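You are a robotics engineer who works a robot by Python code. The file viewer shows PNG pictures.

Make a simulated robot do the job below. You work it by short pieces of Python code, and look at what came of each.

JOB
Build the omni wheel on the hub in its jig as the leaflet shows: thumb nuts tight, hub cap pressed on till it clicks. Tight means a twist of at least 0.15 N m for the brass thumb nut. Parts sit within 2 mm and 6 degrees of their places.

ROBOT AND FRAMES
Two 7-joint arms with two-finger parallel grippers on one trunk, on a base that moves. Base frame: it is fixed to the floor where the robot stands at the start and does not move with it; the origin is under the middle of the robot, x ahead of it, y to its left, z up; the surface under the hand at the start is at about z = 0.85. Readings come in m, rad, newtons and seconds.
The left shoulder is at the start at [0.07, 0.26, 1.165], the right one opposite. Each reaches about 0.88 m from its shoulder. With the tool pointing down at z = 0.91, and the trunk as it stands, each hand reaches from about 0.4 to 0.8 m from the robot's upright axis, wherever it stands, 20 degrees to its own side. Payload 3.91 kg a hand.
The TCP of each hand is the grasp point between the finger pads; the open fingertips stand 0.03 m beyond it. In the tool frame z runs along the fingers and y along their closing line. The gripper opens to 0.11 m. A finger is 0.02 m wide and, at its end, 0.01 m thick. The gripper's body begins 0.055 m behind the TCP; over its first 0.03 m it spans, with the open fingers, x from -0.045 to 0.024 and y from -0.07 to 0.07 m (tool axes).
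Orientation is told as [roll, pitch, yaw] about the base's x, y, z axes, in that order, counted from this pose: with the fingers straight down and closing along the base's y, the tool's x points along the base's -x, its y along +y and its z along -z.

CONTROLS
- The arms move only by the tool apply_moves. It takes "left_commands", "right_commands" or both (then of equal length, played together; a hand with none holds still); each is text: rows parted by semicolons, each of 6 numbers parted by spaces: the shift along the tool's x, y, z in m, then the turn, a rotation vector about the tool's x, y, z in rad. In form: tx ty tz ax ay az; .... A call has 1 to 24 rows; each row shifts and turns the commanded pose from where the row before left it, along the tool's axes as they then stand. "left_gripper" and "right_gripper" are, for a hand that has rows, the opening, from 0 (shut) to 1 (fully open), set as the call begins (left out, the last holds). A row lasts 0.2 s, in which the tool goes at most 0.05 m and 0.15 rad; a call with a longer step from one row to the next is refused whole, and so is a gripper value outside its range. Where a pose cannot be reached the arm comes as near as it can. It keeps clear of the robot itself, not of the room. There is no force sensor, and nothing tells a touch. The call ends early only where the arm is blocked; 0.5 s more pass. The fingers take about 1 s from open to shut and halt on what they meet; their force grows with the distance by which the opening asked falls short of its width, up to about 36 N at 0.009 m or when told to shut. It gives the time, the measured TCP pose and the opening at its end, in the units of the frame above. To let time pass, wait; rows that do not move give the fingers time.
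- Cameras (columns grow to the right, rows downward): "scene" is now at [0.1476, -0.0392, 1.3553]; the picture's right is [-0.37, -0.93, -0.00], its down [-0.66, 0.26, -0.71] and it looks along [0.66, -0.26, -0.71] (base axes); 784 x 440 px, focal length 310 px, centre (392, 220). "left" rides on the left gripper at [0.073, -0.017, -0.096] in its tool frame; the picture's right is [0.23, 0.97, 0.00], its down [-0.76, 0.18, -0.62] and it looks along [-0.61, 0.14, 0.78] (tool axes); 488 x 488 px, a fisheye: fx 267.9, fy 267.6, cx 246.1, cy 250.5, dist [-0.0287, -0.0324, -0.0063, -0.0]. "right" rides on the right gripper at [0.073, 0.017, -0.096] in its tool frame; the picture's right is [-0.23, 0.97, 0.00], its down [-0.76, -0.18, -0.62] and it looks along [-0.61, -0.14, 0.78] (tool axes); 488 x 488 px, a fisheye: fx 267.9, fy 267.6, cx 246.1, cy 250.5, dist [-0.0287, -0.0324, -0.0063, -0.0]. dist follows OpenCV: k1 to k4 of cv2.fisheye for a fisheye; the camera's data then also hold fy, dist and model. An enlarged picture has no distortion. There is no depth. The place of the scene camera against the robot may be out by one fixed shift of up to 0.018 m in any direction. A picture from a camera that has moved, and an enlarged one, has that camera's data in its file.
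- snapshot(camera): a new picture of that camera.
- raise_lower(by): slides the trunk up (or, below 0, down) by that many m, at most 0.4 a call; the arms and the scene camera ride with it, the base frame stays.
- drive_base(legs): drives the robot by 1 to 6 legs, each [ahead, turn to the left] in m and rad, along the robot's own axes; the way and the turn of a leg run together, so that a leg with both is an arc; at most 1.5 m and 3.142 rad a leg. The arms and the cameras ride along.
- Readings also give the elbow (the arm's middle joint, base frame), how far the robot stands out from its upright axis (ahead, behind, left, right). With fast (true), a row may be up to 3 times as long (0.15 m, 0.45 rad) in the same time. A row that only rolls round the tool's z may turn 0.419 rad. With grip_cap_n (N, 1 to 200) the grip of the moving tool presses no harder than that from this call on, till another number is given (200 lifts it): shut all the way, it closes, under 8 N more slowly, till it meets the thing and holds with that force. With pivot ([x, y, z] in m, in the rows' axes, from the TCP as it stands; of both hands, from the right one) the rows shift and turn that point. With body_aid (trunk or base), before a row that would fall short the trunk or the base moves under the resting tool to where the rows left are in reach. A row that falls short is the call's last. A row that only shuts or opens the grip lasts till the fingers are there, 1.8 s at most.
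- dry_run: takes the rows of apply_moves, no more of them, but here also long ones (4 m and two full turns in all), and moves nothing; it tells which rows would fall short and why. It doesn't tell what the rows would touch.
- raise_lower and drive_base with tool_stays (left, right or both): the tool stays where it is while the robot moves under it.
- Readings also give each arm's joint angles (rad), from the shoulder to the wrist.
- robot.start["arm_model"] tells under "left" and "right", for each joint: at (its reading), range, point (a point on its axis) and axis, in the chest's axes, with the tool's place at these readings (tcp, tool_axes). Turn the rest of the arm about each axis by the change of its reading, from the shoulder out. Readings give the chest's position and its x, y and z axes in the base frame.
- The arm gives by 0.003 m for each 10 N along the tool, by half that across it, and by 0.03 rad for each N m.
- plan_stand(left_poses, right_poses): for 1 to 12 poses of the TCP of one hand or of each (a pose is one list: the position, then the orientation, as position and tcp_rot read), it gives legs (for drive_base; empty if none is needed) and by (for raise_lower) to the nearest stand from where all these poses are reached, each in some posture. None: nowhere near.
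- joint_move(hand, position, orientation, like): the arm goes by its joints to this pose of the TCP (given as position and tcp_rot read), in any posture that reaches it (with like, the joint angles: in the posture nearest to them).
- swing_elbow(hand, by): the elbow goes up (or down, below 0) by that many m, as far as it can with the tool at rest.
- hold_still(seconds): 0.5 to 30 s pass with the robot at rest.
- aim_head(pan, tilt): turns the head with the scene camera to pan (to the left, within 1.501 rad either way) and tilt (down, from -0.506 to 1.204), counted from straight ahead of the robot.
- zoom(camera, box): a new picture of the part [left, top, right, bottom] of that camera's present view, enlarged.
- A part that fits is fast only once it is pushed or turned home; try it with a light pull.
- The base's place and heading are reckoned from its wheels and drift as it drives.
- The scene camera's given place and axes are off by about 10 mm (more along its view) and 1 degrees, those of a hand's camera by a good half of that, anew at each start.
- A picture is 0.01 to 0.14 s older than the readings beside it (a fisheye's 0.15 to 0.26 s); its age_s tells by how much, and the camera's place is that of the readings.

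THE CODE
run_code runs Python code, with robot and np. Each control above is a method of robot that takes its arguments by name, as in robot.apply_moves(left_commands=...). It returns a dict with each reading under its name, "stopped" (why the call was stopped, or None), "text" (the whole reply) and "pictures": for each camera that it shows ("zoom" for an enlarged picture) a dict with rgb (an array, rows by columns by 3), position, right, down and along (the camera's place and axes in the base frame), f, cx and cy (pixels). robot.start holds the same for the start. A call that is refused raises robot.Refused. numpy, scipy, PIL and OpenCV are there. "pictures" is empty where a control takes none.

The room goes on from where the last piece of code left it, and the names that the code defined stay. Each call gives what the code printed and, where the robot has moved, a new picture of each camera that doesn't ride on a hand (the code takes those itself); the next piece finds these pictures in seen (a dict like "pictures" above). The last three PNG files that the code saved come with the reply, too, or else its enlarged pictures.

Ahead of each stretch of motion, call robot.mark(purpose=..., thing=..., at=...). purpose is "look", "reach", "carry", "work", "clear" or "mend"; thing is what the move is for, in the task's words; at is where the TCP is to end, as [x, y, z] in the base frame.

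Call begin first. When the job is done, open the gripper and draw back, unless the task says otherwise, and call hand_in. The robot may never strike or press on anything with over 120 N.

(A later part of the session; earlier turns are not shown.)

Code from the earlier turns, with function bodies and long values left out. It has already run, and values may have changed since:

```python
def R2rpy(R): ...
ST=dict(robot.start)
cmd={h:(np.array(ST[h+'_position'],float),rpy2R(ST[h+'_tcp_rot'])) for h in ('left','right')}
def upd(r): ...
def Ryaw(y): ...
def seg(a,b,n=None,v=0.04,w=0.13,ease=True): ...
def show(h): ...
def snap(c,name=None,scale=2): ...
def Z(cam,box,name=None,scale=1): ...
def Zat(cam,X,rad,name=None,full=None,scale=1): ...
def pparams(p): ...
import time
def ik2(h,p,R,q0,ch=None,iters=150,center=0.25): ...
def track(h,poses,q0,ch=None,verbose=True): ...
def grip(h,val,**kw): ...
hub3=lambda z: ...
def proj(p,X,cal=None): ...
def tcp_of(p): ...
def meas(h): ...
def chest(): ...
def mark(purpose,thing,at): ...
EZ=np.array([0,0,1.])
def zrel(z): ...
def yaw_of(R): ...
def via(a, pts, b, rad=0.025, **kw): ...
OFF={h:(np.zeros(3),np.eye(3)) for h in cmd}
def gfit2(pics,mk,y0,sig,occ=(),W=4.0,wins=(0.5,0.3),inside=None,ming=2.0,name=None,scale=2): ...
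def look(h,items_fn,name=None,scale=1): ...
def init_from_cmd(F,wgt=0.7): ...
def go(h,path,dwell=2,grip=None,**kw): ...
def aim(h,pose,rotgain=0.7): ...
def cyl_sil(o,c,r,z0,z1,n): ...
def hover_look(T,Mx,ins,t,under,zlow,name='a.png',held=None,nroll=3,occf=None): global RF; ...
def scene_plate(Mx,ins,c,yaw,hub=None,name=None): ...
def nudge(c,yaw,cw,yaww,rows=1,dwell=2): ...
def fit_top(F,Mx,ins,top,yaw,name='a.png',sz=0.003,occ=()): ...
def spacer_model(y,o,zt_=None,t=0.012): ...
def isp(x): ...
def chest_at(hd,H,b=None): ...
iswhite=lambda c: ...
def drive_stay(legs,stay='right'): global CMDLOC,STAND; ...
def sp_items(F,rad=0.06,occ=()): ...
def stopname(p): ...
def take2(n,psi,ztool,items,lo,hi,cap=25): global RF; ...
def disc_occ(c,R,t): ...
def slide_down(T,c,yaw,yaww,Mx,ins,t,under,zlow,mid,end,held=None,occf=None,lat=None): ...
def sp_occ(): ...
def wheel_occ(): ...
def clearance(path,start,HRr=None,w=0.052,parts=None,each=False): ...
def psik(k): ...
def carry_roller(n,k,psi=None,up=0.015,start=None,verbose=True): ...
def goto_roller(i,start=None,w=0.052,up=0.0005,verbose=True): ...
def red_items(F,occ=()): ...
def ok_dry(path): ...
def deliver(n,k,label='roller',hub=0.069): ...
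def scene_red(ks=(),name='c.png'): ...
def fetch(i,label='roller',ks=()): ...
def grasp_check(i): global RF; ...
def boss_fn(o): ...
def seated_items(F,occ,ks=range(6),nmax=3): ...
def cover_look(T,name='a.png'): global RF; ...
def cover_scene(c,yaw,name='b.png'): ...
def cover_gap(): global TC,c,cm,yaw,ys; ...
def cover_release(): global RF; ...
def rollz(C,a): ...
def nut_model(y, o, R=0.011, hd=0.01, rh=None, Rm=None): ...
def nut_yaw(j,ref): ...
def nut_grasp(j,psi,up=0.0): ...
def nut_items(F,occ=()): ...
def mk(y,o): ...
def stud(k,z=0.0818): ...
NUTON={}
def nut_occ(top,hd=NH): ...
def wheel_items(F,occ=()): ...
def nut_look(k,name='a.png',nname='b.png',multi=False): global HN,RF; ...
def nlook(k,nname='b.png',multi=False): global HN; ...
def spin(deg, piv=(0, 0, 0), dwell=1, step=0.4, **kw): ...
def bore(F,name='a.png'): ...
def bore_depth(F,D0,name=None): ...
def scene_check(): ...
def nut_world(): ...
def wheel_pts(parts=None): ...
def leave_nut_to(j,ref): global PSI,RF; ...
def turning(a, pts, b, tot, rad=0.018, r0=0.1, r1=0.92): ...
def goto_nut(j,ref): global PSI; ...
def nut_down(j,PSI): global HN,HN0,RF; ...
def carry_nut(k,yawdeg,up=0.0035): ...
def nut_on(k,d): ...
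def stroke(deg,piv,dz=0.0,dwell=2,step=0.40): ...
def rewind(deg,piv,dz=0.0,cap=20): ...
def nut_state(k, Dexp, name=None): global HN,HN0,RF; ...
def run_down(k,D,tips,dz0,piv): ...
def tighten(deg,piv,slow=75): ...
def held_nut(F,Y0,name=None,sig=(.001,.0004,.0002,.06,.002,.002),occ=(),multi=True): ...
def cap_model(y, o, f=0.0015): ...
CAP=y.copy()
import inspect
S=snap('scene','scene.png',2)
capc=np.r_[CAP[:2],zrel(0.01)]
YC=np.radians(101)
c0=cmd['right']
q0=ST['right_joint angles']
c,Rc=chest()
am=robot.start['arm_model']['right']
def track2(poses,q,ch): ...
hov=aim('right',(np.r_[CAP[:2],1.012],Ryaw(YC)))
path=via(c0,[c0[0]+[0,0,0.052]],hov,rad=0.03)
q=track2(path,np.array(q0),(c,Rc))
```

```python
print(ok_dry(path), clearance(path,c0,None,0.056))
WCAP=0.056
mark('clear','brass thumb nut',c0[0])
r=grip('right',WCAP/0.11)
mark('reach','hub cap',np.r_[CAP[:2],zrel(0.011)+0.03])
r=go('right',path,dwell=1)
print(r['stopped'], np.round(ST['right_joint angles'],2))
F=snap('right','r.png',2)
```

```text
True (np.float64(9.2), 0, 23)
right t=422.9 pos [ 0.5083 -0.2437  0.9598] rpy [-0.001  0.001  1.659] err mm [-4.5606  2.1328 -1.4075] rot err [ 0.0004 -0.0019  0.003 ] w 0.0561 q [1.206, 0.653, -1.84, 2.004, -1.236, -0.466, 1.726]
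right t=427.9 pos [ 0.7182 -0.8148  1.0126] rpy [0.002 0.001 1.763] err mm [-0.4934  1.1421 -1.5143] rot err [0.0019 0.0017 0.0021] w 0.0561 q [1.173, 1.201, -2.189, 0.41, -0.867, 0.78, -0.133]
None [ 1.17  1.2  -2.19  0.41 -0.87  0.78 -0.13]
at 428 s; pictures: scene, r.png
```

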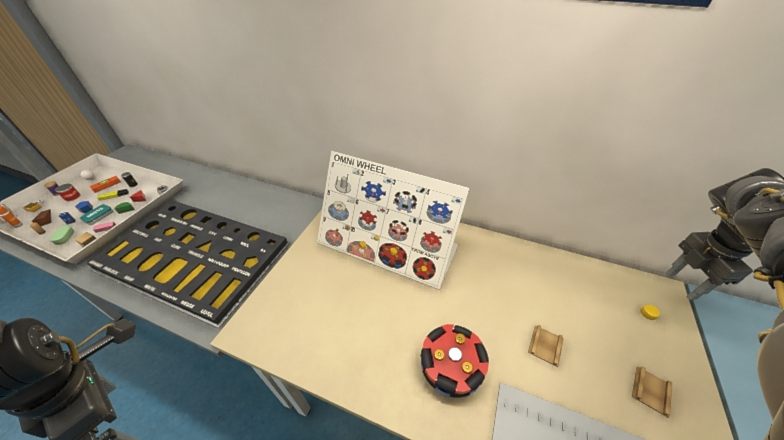

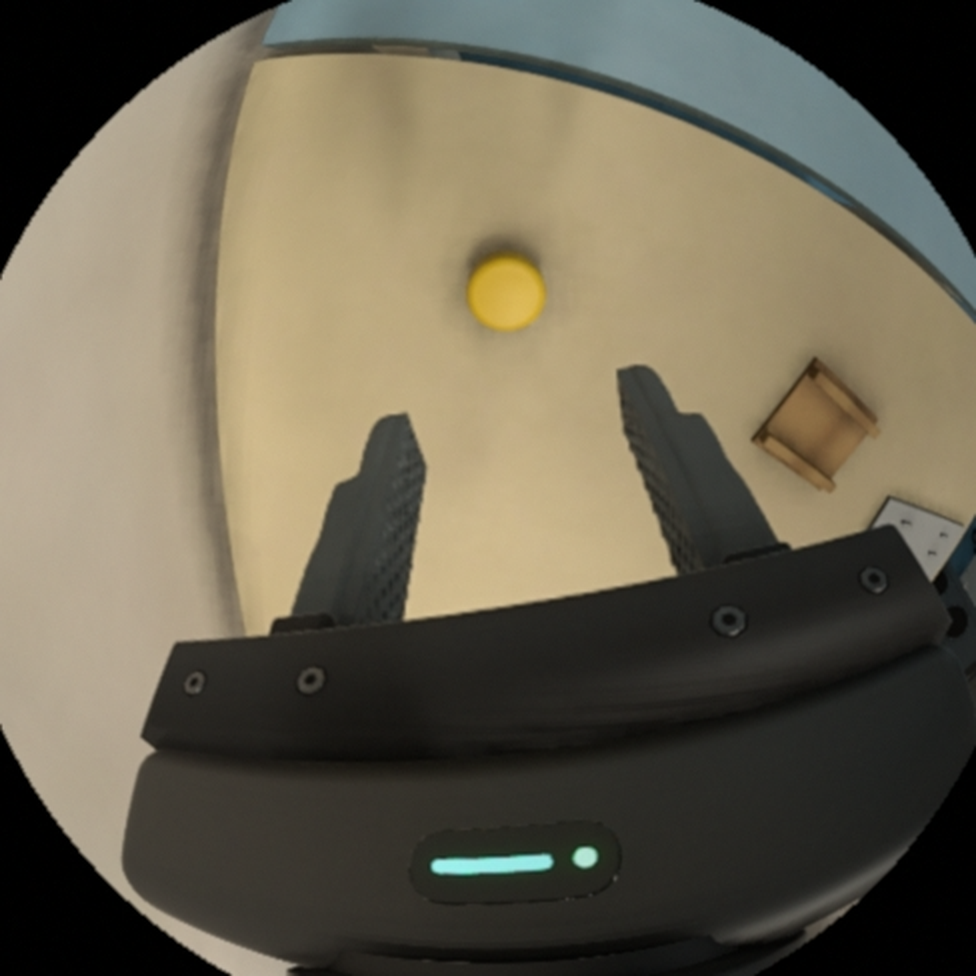

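```python
S=snap('scene')
SW1=Zat('scene',hub3(zrel(0.06)),0.10,'w.png',full=S)
SC1=Zat('scene',np.r_[CAP[:2],zrel(0.01)],0.05,full=S)
L1=Z('scene',[335,225,450,290],'l.png')
F=snap('right'); init_from_cmd(F)
FC0=Zat('right',np.r_[CAP[:2],zrel(0.01)],0.04,'c.png',full=F)
print(SW1['rgb'].shape,FC0['rgb'].shape)
```

```text
(440, 784, 3) (488, 488, 3)
at 428 s; pictures: w.png, l.png, c.png
```

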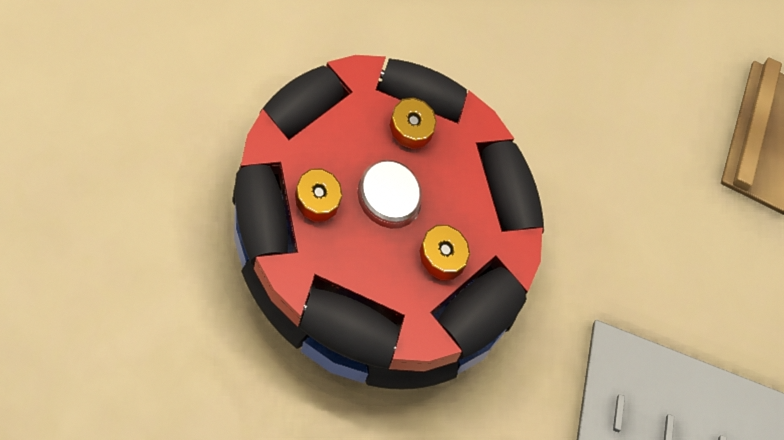

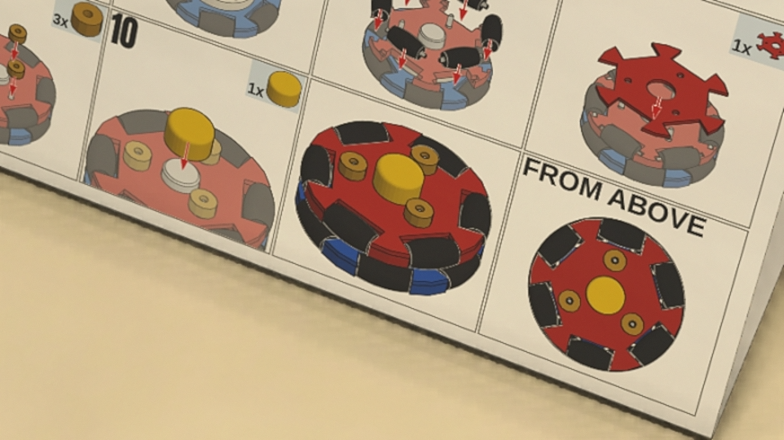

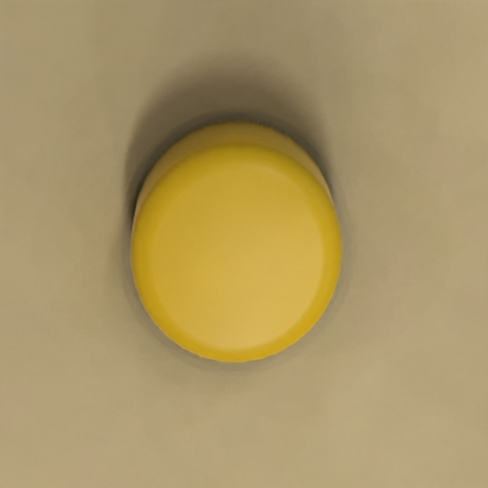

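```python
ch0=chest()[0].copy(); m0=meas('right')[0]; l0=meas('left')[0]
r=robot.raise_lower(by=-0.07); upd(r); print(r['stopped'])
print(chest()[0]-ch0, meas('right')[0]-m0, meas('left')[0]-l0)
for h in('left','right'): cmd[h]=(cmd[h][0]-[0,0,0.07],cmd[h][1])
show('right')
time.sleep(0.6)
F=snap('right'); init_from_cmd(F)
FC1=Zat('right',np.r_[CAP[:2],zrel(0.01)],0.04,'c.png',full=F)
print(tcp_of(F)[0],tcp_of(FC0)[0], F['nn'], FC0['nn'], FC1['nn'])
```

```text
None
[-0.0014  0.0002 -0.0673] [-0.0004 -0.0019 -0.0691] [-0.0016  0.0007 -0.0692]
right t=429.4 pos [ 0.7178 -0.8167  0.9435] rpy [0.    0.001 1.763] err mm [-0.8991 -0.7567 -0.6143] rot err [ 0.0022 -0.0003  0.0021] w 0.0561 q [1.154, 1.192, -2.187, 0.389, -0.86, 0.796, -0.129]
Traceback (most recent call last):
  File "code181", line 9, in <module>
    print(tcp_of(F)[0],tcp_of(FC0)[0], F['nn'], FC0['nn'], FC1['nn'])
                                                           ~~~^^^^^^
KeyError: 'nn'
at 429 s; pictures: scene, c.png
```

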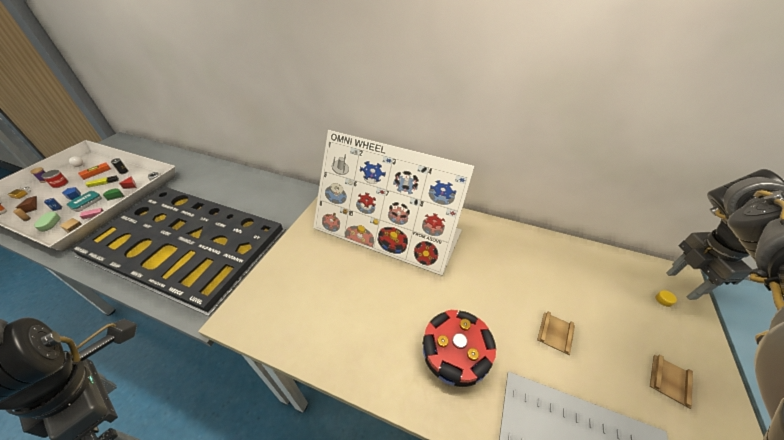

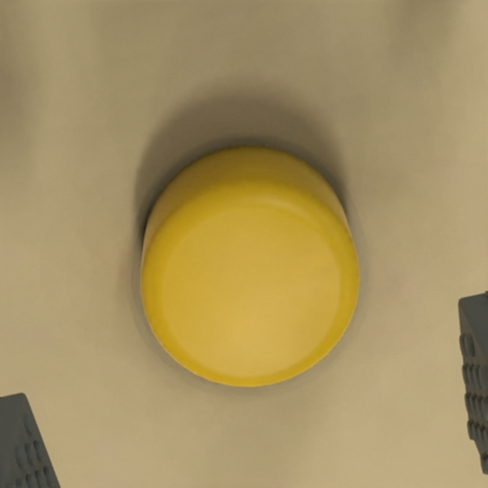

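```python
pparams(FC1); print(tcp_of(F)[0],tcp_of(FC1)[0],tcp_of(FC0)[0],F['nn'],FC1['nn'],FC0['nn'])
S=snap('scene'); SC2=Zat('scene',np.r_[CAP[:2],zrel(0.01)],0.05,'s.png',full=S)
y0=[CAP[0],CAP[1],zrel(0),CAP[2],CAP[3]]
for f_ in(0.0015,0.0025,0.0035):
    mk=lambda y,o:cap_model(y,o,f_)
    for nm,pp in(('h1',[FC1]),('h0',[FC0]),('sc',[SC1]),('sc2',[SC2])):
        y,q=gfit2(pp,mk,y0,[.004,.004,.0002,.001,.002],name='f_%s.png'%nm if f_==0.0025 and nm in('h1','sc') else None)
        print(f_,nm,np.round(y*1000,2),q)
```

```text
[ 0.7158 -0.8158  0.9424] [ 0.7158 -0.8158  0.9424] [ 0.7159 -0.8152  1.0122] n_right_429.4 n_right_429.4 n_right_427.9
0.0015 h1 [ 714.11 -814.17  850.29   18.58   18.62] {'score': 0.78, 'n': [54], 'mad': 0.084, 'sd': [0.02, 0.1, 0.2, 0.05, 0.22]}
0.0015 h0 [ 715.77 -818.48  850.28   18.6    17.62] {'score': 0.82, 'n': [54], 'mad': 0.064, 'sd': [0.02, 0.08, 0.2, 0.05, 0.32]}
0.0015 sc [ 715.53 -815.66  850.29   18.77   18.36] {'score': 0.91, 'n': [54], 'mad': 0.065, 'sd': [0.14, 0.17, 0.2, 0.03, 0.09]}
0.0015 sc2 [ 715.56 -816.31  850.29   18.78   18.43] {'score': 0.88, 'n': [54], 'mad': 0.065, 'sd': [0.15, 0.19, 0.2, 0.03, 0.09]}
0.0025 h1 [ 714.1  -814.07  850.29   18.67   19.04] {'score': 0.79, 'n': [54], 'mad': 0.068, 'sd': [0.02, 0.1, 0.2, 0.05, 0.2]}
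0.0025 h0 [ 715.77 -818.42  850.28   18.66   18.11] {'score': 0.83, 'n': [54], 'mad': 0.065, 'sd': [0.02, 0.09, 0.2, 0.05, 0.33]}
0.0025 sc [ 715.56 -815.68  850.29   18.8    18.92] {'score': 0.91, 'n': [54], 'mad': 0.036, 'sd': [0.14, 0.17, 0.2, 0.03, 0.08]}
0.0025 sc2 [ 715.6  -816.32  850.29   18.81   18.98] {'score': 0.9, 'n': [54], 'mad': 0.042, 'sd': [0.15, 0.19, 0.2, 0.03, 0.08]}
0.0035 h1 [ 714.11 -814.06  850.29   18.67   19.84] {'score': 0.79, 'n': [54], 'mad': 0.059, 'sd': [0.02, 0.1, 0.2, 0.05, 0.2]}
0.0035 h0 [ 715.77 -818.34  850.28   18.74   18.52] {'score': 0.83, 'n': [54], 'mad': 0.065, 'sd': [0.02, 0.09, 0.2, 0.05, 0.35]}
0.0035 sc [ 715.58 -815.69  850.29   18.81   19.5 ] {'score': 0.91, 'n': [54], 'mad': 0.027, 'sd': [0.14, 0.17, 0.2, 0.03, 0.08]}
0.0035 sc2 [ 715.62 -816.34  850.29   18.83   19.53] {'score': 0.9, 'n': [54], 'mad': 0.029, 'sd': [0.15, 0.19, 0.2, 0.03, 0.08]}
at 429 s; pictures: s.png, f_h1.png, f_sc.png
```

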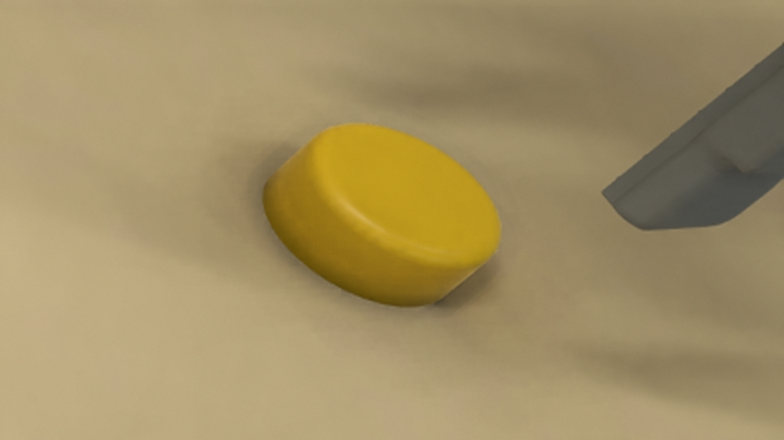

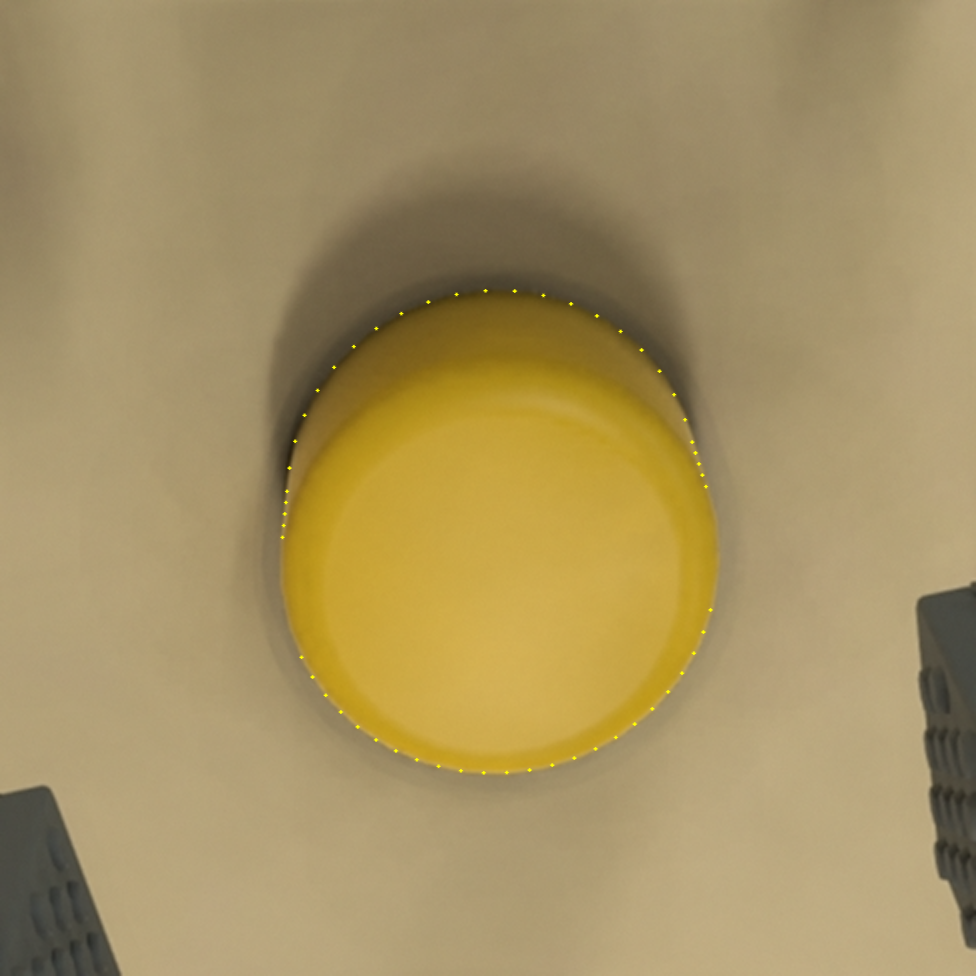

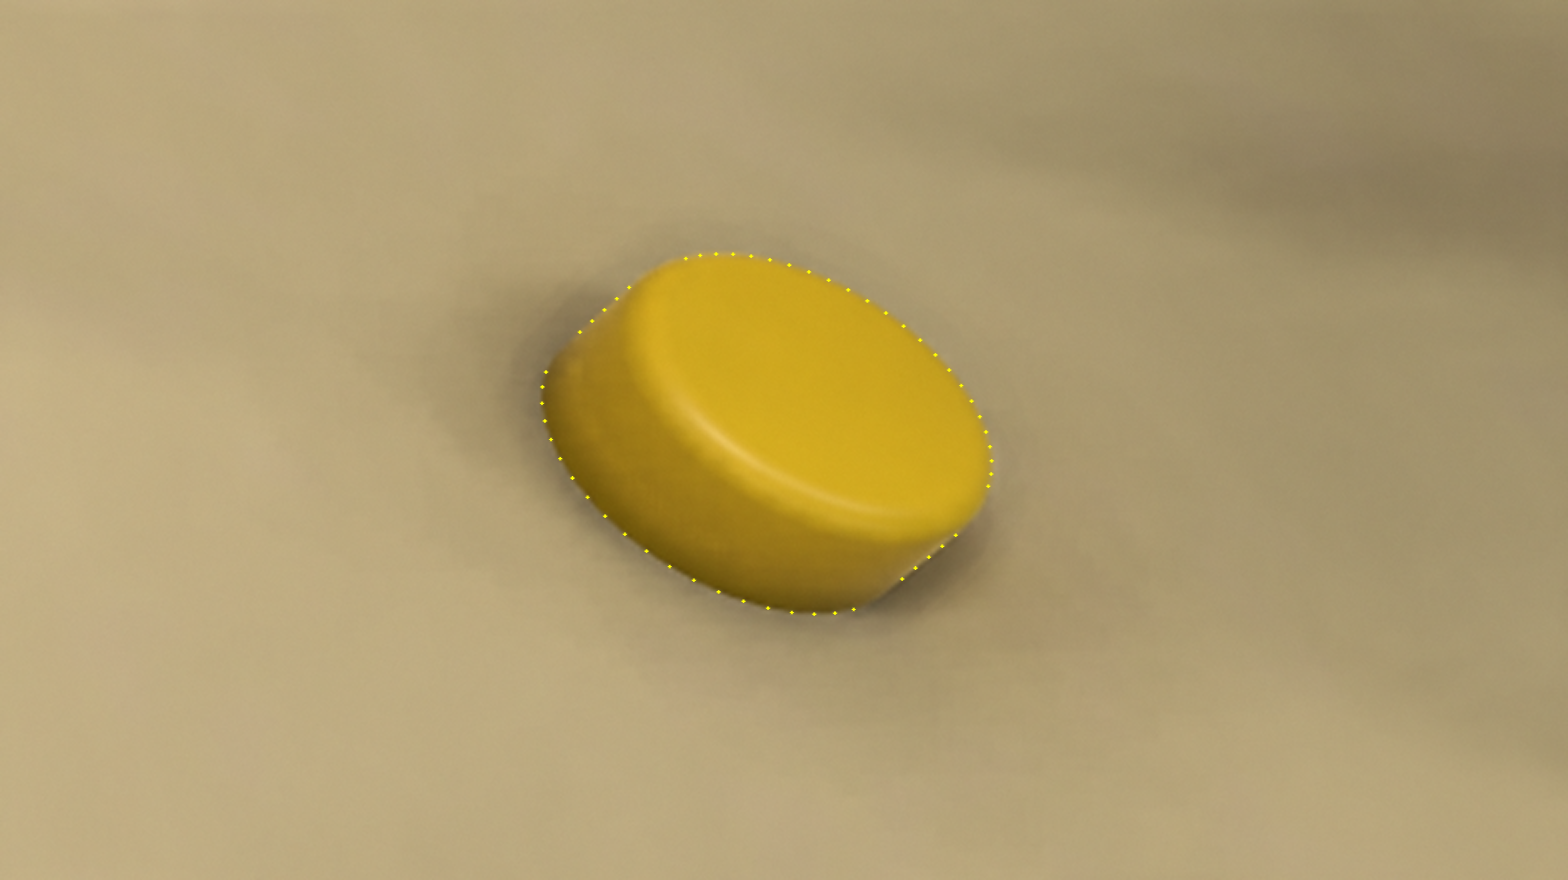

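```python
mkc=lambda y,o:cap_model(y,o,0.0035)
CR,CH=0.0188,0.0195
y,q=gfit2([FC1],mkc,[0.7141,-0.8141,zrel(0),CR,CH],[.004,.004,.003,.00005,.0002]); print(np.round(y*1000,2),q)
tp,tR=tcp_of(FC1); print('cap rim in tool frame',np.round(tR.T@(y[:3]-tp)*1000,2))
RC=Ryaw(YC)
d=np.r_[y[:2],0.5*(y[2]+zrel(0))]+[0,0,0.009+0.03]-RC@[0.0045,0,0]-tp
print(np.round(d*1000,1))
tgt=(cmd['right'][0]+d,cmd['right'][1])
path=seg(cmd['right'],tgt,n=5)
print(ok_dry(path))
```

```text
[ 714.08 -813.71  849.61   18.79   19.58] {'score': 0.8, 'n': [54], 'mad': 0.069, 'sd': [0.03, 0.2, 0.53, 0.05, 0.15]}
cap rim in tool frame [-2.33  1.33 92.84]
[ -2.6   6.5 -53.5]
True
at 429 s; pictures: scene
```

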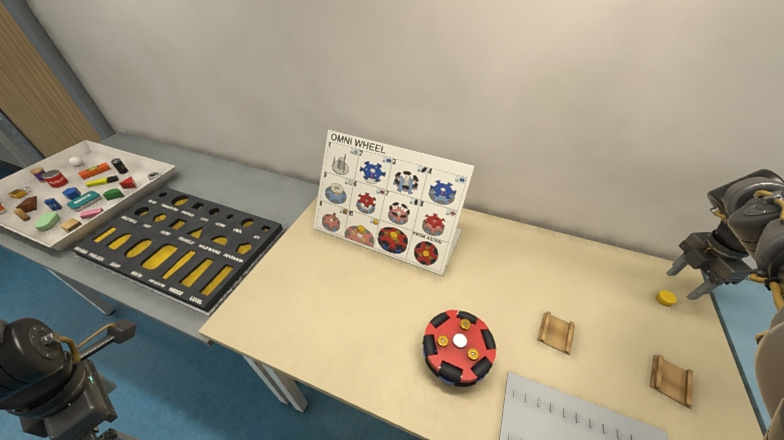

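```python
mark('reach','hub cap',tp+d)
r=go('right',path,dwell=2)
F=snap('right'); init_from_cmd(F)
FC2=Zat('right',y[:3]+[0,0,0.01],0.045,full=F)
y2,q=gfit2([FC2],mkc,y,[.004,.004,.003,.00005,.0002],name='f.png'); print(np.round(y2*1000,2),q)
tp,tR=tcp_of(FC2); print('cap rim in tool frame',np.round(tR.T@(y2[:3]-tp)*1000,2), np.round(R2rpy(tR),4))
```

```text
right t=430.9 pos [ 0.7161 -0.8093  0.8882] rpy [0.002 0.001 1.763] err mm [ 0.0227  0.1373 -2.4119] rot err [0.0019 0.0017 0.0021] w 0.0561 q [0.929, 1.105, -2.171, 0.295, -0.607, 0.888, 0.091]
[ 715.07 -814.17  848.34   18.79   19.53] {'score': 0.82, 'n': [49], 'mad': 0.088, 'sd': [0.02, 0.19, 0.41, 0.05, 0.15]}
cap rim in tool frame [ 5.37 -0.58 40.06] [ 0.0004 -0.0006  1.7634]
at 431 s; pictures: scene, f.png
```

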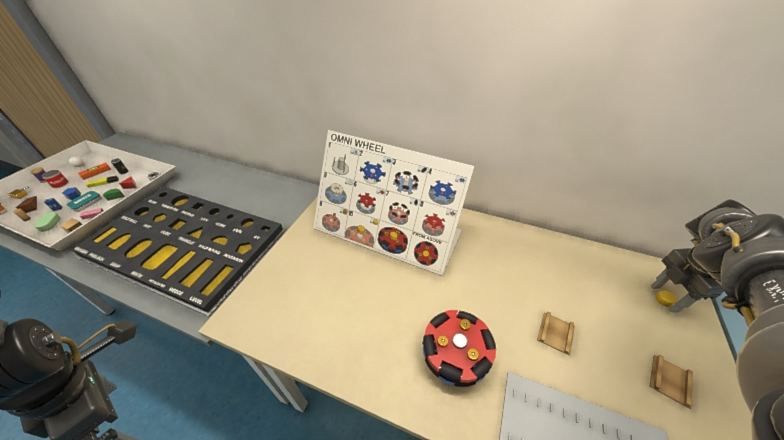

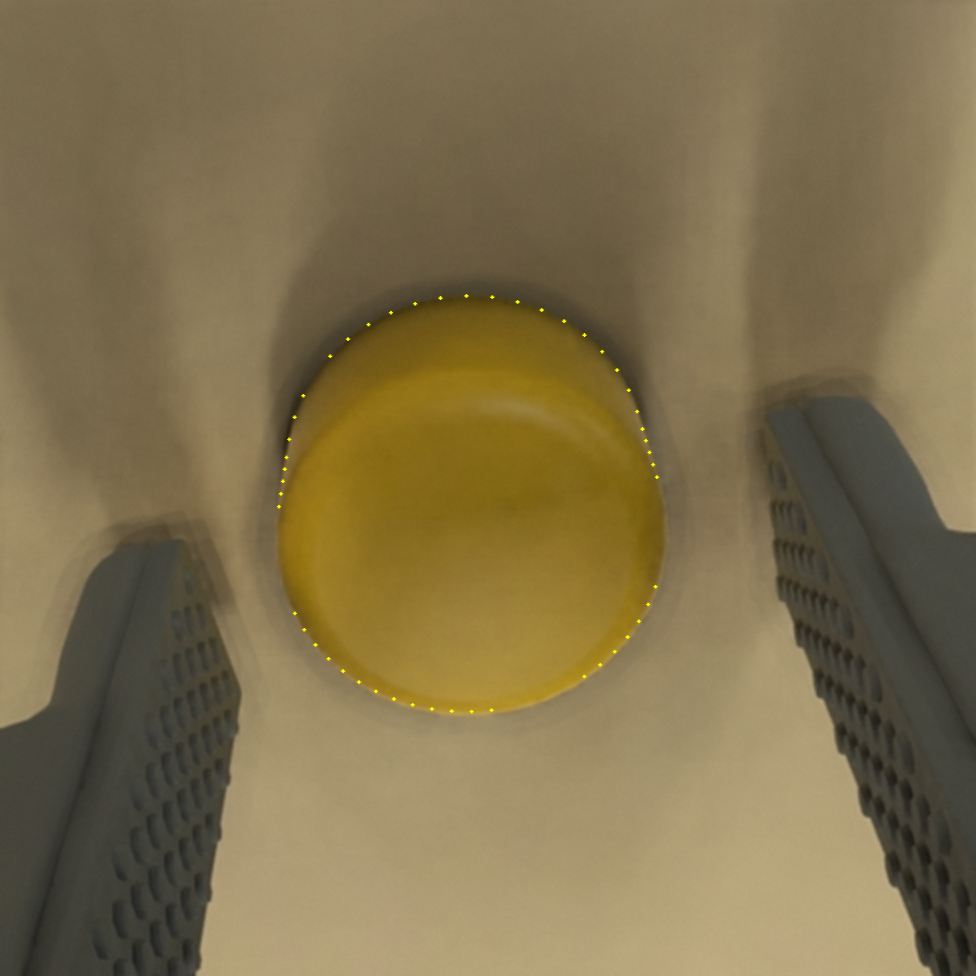

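```python
r=grip('right',0.0,grip_cap_n=36); time.sleep(0.6)
F=snap('right'); init_from_cmd(F)
FC3=Zat('right',y2[:3]+[0,0,0.01],0.045,full=F)
y3,q=gfit2([FC3],mkc,y2,[.004,.004,.003,.00005,.0002],name='f.png'); print(np.round(y3*1000,2),q)
tp,tR=tcp_of(FC3); HC=tR.T@(y3[:3]-tp); print('cap rim in tool frame',np.round(HC*1000,2), np.round(R2rpy(tR),4))
```

```text
right t=431.7 pos [ 0.7165 -0.8095  0.888 ] rpy [0.    0.003 1.769] err mm [ 0.4221 -0.0639 -2.6119] rot err [ 0.0003 -0.0006  0.0081] w 0.0353 q [0.925, 1.101, -2.178, 0.29, -0.595, 0.895, 0.094]
[ 714.69 -814.08  849.33   18.8    19.5 ] {'score': 0.87, 'n': [44], 'mad': 0.059, 'sd': [0.03, 0.19, 0.41, 0.05, 0.15]}
cap rim in tool frame [ 5.11 -0.08 39.02] [-0.0002 -0.      1.7652]
at 432 s; pictures: scene, f.png
```

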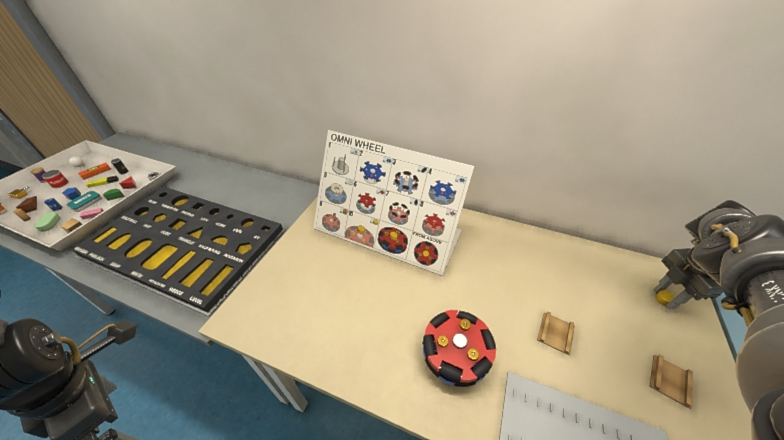

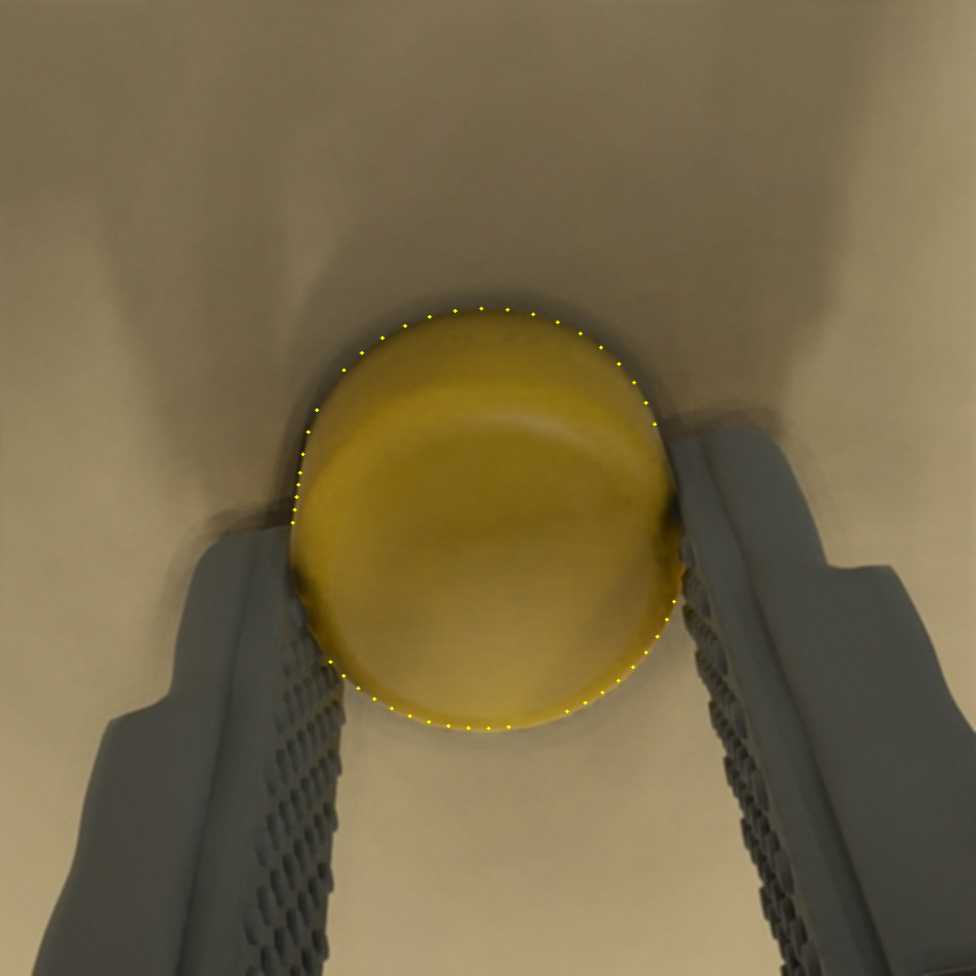

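```python
def cap_pose(z,R=None):
    R=Ryaw(YC) if R is None else R
    return hub3(zrel(z))-R@HC,R
goal=cap_pose(0.090); hv=aim('right',goal); c0=cmd['right']
zt_=hv[0][2]+0.028
path=via(c0,[np.r_[c0[0][:2]+[-0.008,0.012],zt_-0.03],np.r_[hv[0][:2]+[0.08,-0.2],zt_],np.r_[hv[0][:2],zt_]],hv,rad=0.04)
print(len(path),np.round([p for p,R in path],3)); print(np.round(OFF['right'][0]*1000,1))
okk=ok_dry(path); print(okk)
track2(path,np.array(ST['right_joint angles']),None)
```

```text
24 [[ 0.715 -0.808  0.898]
 [ 0.715 -0.807  0.907]
 [ 0.714 -0.806  0.919]
 [ 0.712 -0.803  0.934]
 [ 0.71  -0.799  0.952]
 [ 0.704 -0.783  0.97 ]
 [ 0.694 -0.757  0.98 ]
 [ 0.683 -0.725  0.984]
 [ 0.671 -0.688  0.988]
 [ 0.657 -0.649  0.992]
 [ 0.642 -0.606  0.996]
 [ 0.627 -0.563  1.   ]
 [ 0.612 -0.519  1.004]
 [ 0.597 -0.477  1.007]
 [ 0.582 -0.438  1.008]
 [ 0.568 -0.402  1.008]
 [ 0.555 -0.37   1.008]
 [ 0.544 -0.342  1.008]
 [ 0.535 -0.32   1.008]
 [ 0.528 -0.302  1.007]
 [ 0.522 -0.288  1.003]
 [ 0.519 -0.28   0.996]
 [ 0.518 -0.278  0.987]
 [ 0.518 -0.278  0.98 ]]
[-5.   0.5 -0.3]
True
  q [ 1.62  0.7  -2.16  2.25 -1.1  -0.3   1.78] margins [1.25 1.   0.37 0.21 0.18 1.19 1.2 ] err 0.0000 [ 0.62 -0.46  1.35]
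at 432 s; pictures: scene
```

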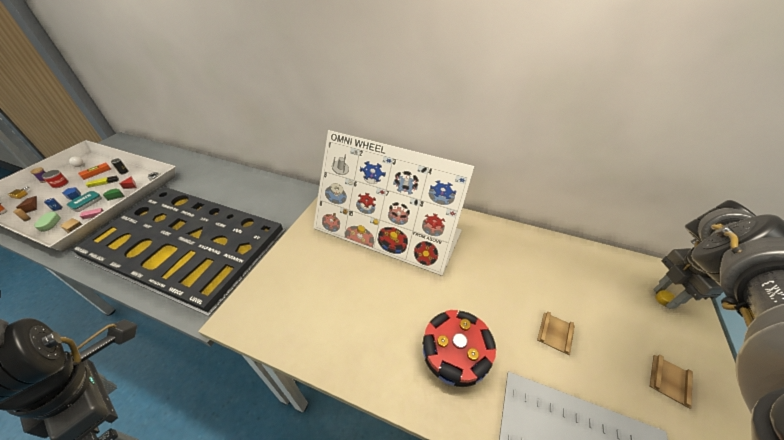

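```python
mark('carry','hub cap',cap_pose(0.0696)[0])
r=go('right',path,dwell=3)
def cap_occ(F):
    tp,tR=tcp_of(F); c=tp+tR@HC
    return [('cyl',c+[0,0,CH/2],EZ,CR+0.0008,CH/2+0.0005)]
def cap_look(name='f.png',name2=None):
    F,ob=look('right',lambda F:wheel_items(F,cap_occ(F)),name2)
    tp,tR=tcp_of(F); c=tp+tR@HC
    p=Zat('right',c+[0,0,0.01],0.05,full=F)
    y,q=gfit2([p],mkc,np.r_[c,CR,CH],[.002,.002,.002,.00003,.0001],occ=sum([nut_occ(t) for t in NUTON.values()],[]),name=name)
    print('cap in tool',np.round(tR.T@(y[:3]-tp)*1000,2),q)
    print('cap rim - hub mm',np.round((y[:3]-hub3(zrel(0)))*1000,2),' by grip',np.round((c-hub3(zrel(0)))*1000,2),'tips',round((tp[2]-0.03-zrel(0))*1000,2),'rpy',np.round(R2rpy(tR),4))
    return F,y,p
F,yc,pC=cap_look('f.png','g.png')
```

```text
right t=437.8 pos [ 0.5142 -0.2772  0.9802] rpy [0.    0.003 1.762] err mm [-3.8162  0.3742  0.5505] rot err [-0.0004 -0.0001  0.0053] w 0.035 q [1.504, 0.74, -1.979, 2.258, -1.244, -0.319, 1.785]
search score 0.98; localize n_right_437.8 [-2.21 -0.72 -0.61 -0.66 -0.35 -2.94] sd [0.13 0.11 0.08 1.77 1.72 0.72] n [146, 2, 0] mad mm [0.13, 0.15, None]
true - cmd mm [-6.02 -0.33 -0.06] mrad [-1.  -0.4  2.4]
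cap in tool [ 5.29  0.12 38.19] {'score': 0.82, 'n': [48], 'mad': 0.07, 'sd': [0.02, 0.12, 0.25, 0.03, 0.09]}
cap rim - hub mm [-1.21 -1.2  91.14]  by grip [-1.05 -0.99 90.31] tips 99.31 rpy [-0.0002  0.0037  1.7561]
at 438 s; pictures: scene, g.png, f.png
```

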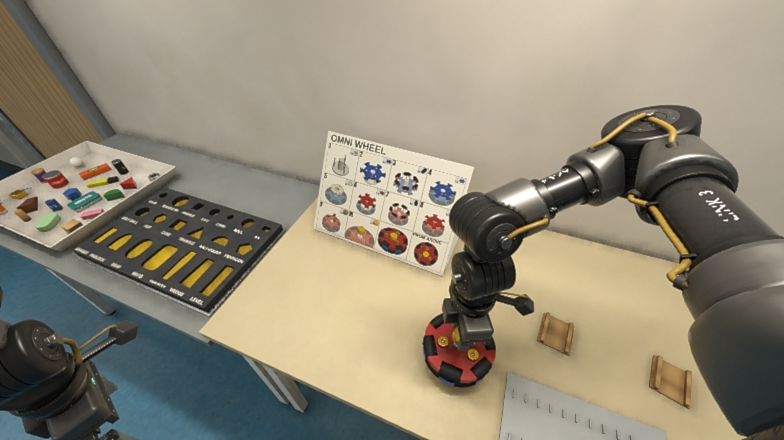

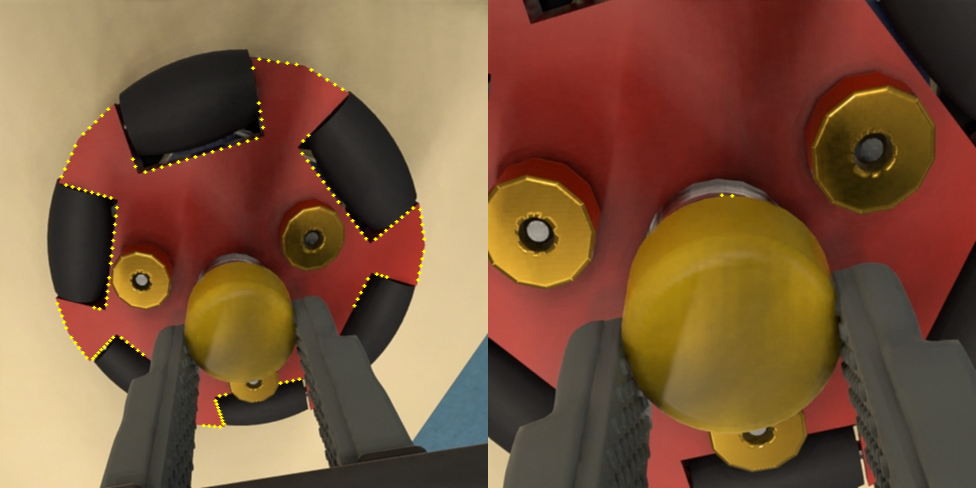

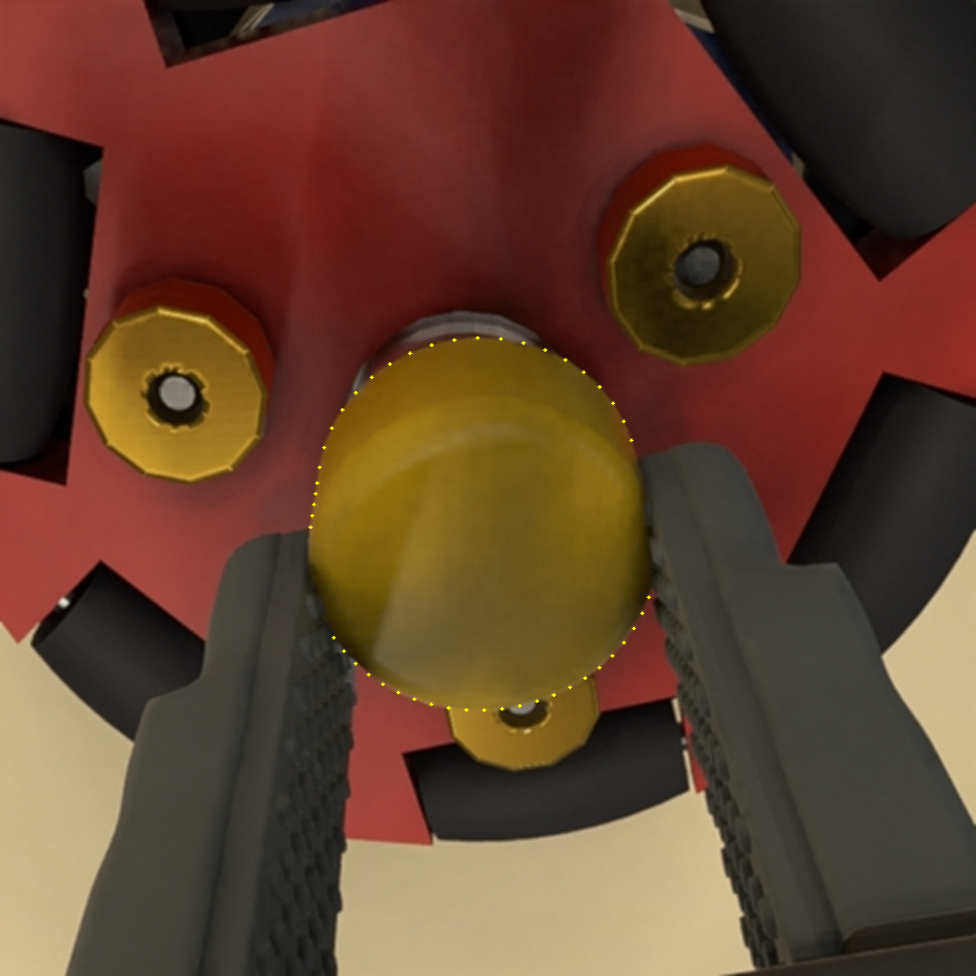

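```python
HC=np.array([0.0052,0.00005,0.0386])
tp,tR=tcp_of(F); c=tp+tR@HC
d=hub3(zrel(0.0808))-c; print(np.round(d*1000,2))
print('finger clearance at the seat',clearance(seg((tp+d,tR),(tp+d-[0,0,0.016],tR),n=8),(tp+d,tR),None,0.036,each=True))
c0=cmd['right']
path=[(c0[0]+d*[0.8,0.8,0.5],c0[1]),(c0[0]+d,c0[1])]
r=go('right',path,dwell=2)
F,yc,pC=cap_look('f.png')
```

```text
[ 1.16  1.1  -9.93]
finger clearance at the seat [np.float64(5.1), np.float64(3.7), np.float64(2.9), np.float64(2.9), np.float64(2.9), np.float64(2.9), np.float64(2.9), np.float64(2.9)]
right t=438.7 pos [ 0.5173 -0.2772  0.9691] rpy [0.    0.003 1.764] err mm [-1.8738 -0.7388 -0.6223] rot err [-0.0004 -0.0001  0.0073] w 0.035 q [1.477, 0.737, -1.981, 2.225, -1.23, -0.339, 1.756]
search score 0.99; localize n_right_438.7 [-3.    0.3   0.26 -1.02  0.55 -4.83] sd [0.11 0.09 0.08 1.7  1.64 0.72] n [144, 0, 0] mad mm [0.11, None, None]
true - cmd mm [-4.88 -0.43 -0.36] mrad [-1.4  0.5  2.5]
cap in tool [ 5.29  0.11 38.06] {'score': 0.79, 'n': [46], 'mad': 0.051, 'sd': [0.02, 0.12, 0.25, 0.03, 0.09]}
cap rim - hub mm [ 1.07 -0.21 81.03]  by grip [ 1.11 -0.11 80.49] tips 89.07 rpy [0.0007 0.0039 1.7562]
at 439 s; pictures: scene, f.png
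```

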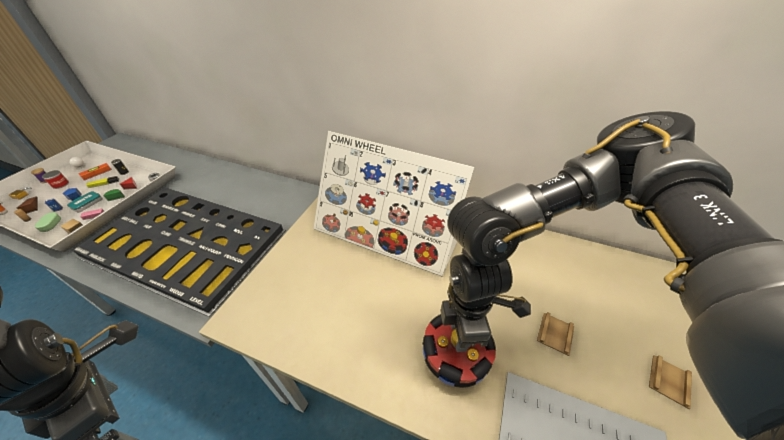

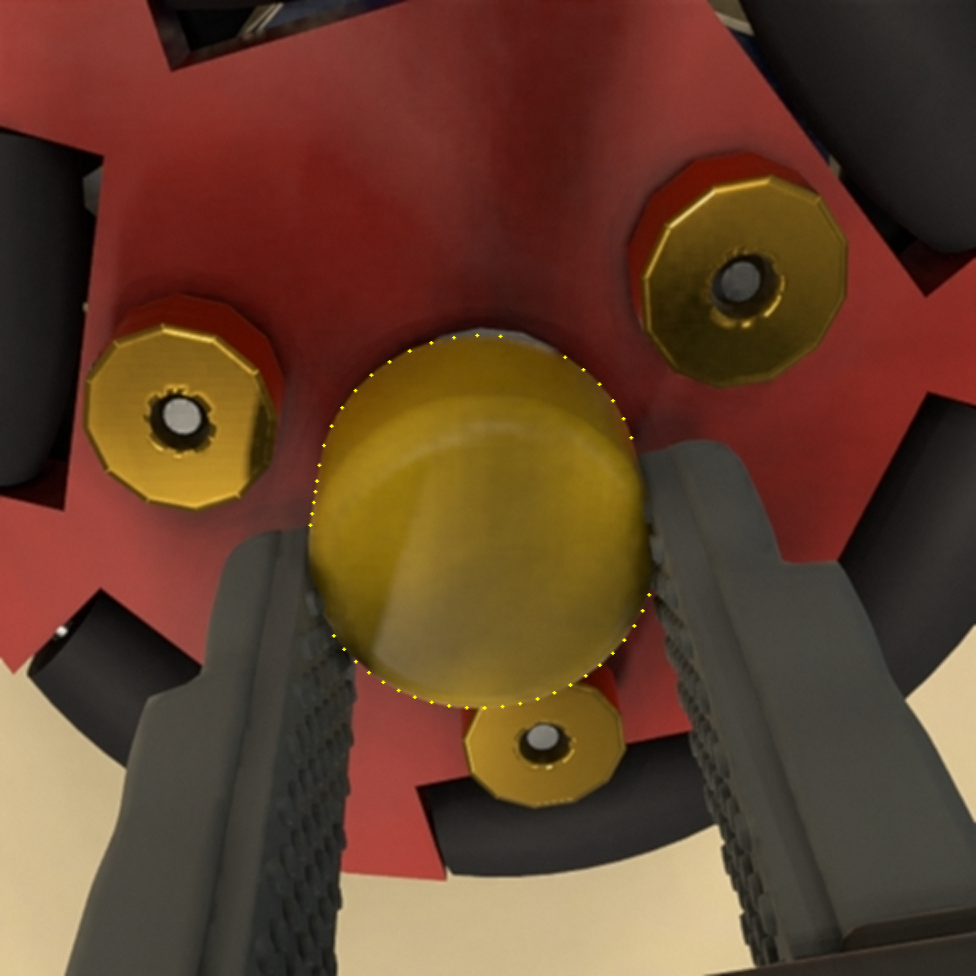

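```python
c0=cmd['right']; dxy=np.array([-0.0011,0.00015,0])
path=[(c0[0]+dxy+[0,0,-z],c0[1]) for z in(0.002,0.0045,0.007,0.0095)]
r=go('right',path,dwell=2)
F,yc,pC=cap_look('f.png')
```

```text
right t=440.0 pos [ 0.5163 -0.2765  0.9615] rpy [-0.002  0.003  1.762] err mm [-1.7717 -0.1859  1.2777] rot err [ 0.     -0.002   0.0053] w 0.035 q [1.457, 0.733, -1.983, 2.21, -1.22, -0.354, 1.742]
search score 1.00; localize n_right_440.0 [-3.06  0.   -0.49 -1.13  0.42 -3.47] sd [0.09 0.08 0.08 1.68 1.6  0.73] n [140, 0, 0] mad mm [0.12, None, None]
true - cmd mm [-4.84 -0.18  0.79] mrad [-1.1 -1.6  1.8]
cap in tool [ 5.29  0.12 38.08] {'score': 0.93, 'n': [47], 'mad': 0.041, 'sd': [0.02, 0.12, 0.25, 0.03, 0.09]}
cap rim - hub mm [ 0.08  0.21 72.66]  by grip [ 0.13  0.31 72.14] tips 80.72 rpy [-0.0014  0.004   1.7556]
at 440 s; pictures: scene, f.png
```

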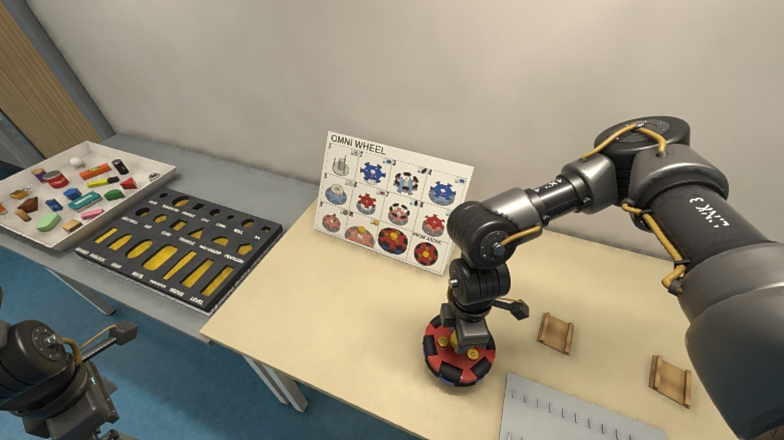

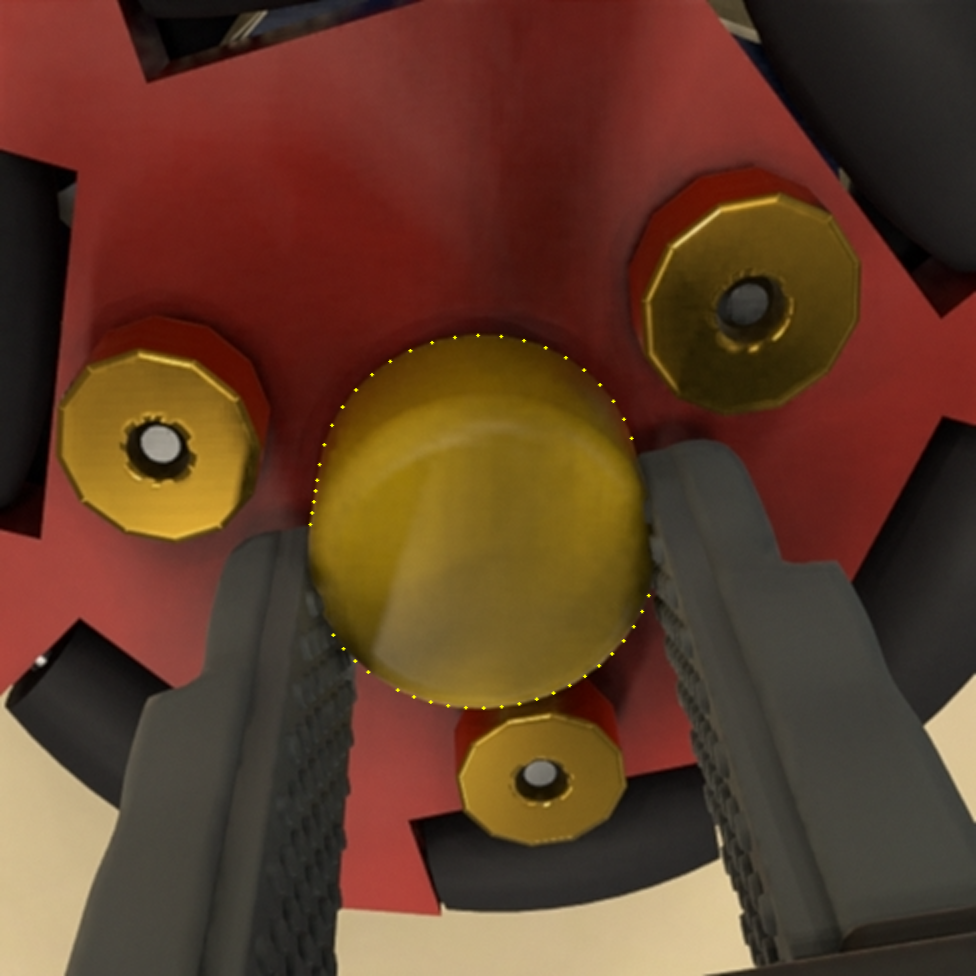

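```python
mark('work','hub cap',cap_pose(0.0696)[0])
cP=cmd['right']
path=[(cP[0]+[0,0,-z],cP[1]) for z in(0.0025,0.005,0.0075,0.010)]
r=go('right',path,dwell=2)
F,yc,pC=cap_look('f.png')
```

```text
right t=441.3 pos [ 0.5152 -0.2767  0.9602] rpy [-0.003  0.005  1.763] err mm [-2.8723 -0.3826  9.9777] rot err [-0.0018 -0.0034  0.0063] w 0.035 q [1.452, 0.735, -1.981, 2.201, -1.22, -0.354, 1.731]
search score 0.84; localize n_right_441.3 [-2.1   0.   -0.19 -0.6   0.11 -4.71] sd [0.09 0.08 0.08 1.73 1.66 0.78] n [139, 0, 0] mad mm [0.12, None, None]
true - cmd mm [-4.97 -0.38  9.79] mrad [-2.4 -3.2  1.6]
cap in tool [ 5.23  0.12 38.14] {'score': 0.92, 'n': [47], 'mad': 0.046, 'sd': [0.02, 0.12, 0.25, 0.03, 0.09]}
cap rim - hub mm [-0.01  0.01 71.62]  by grip [ 0.06  0.06 71.16] tips 79.73 rpy [-0.0028  0.0056  1.7553]
at 441 s; pictures: scene, f.png
```

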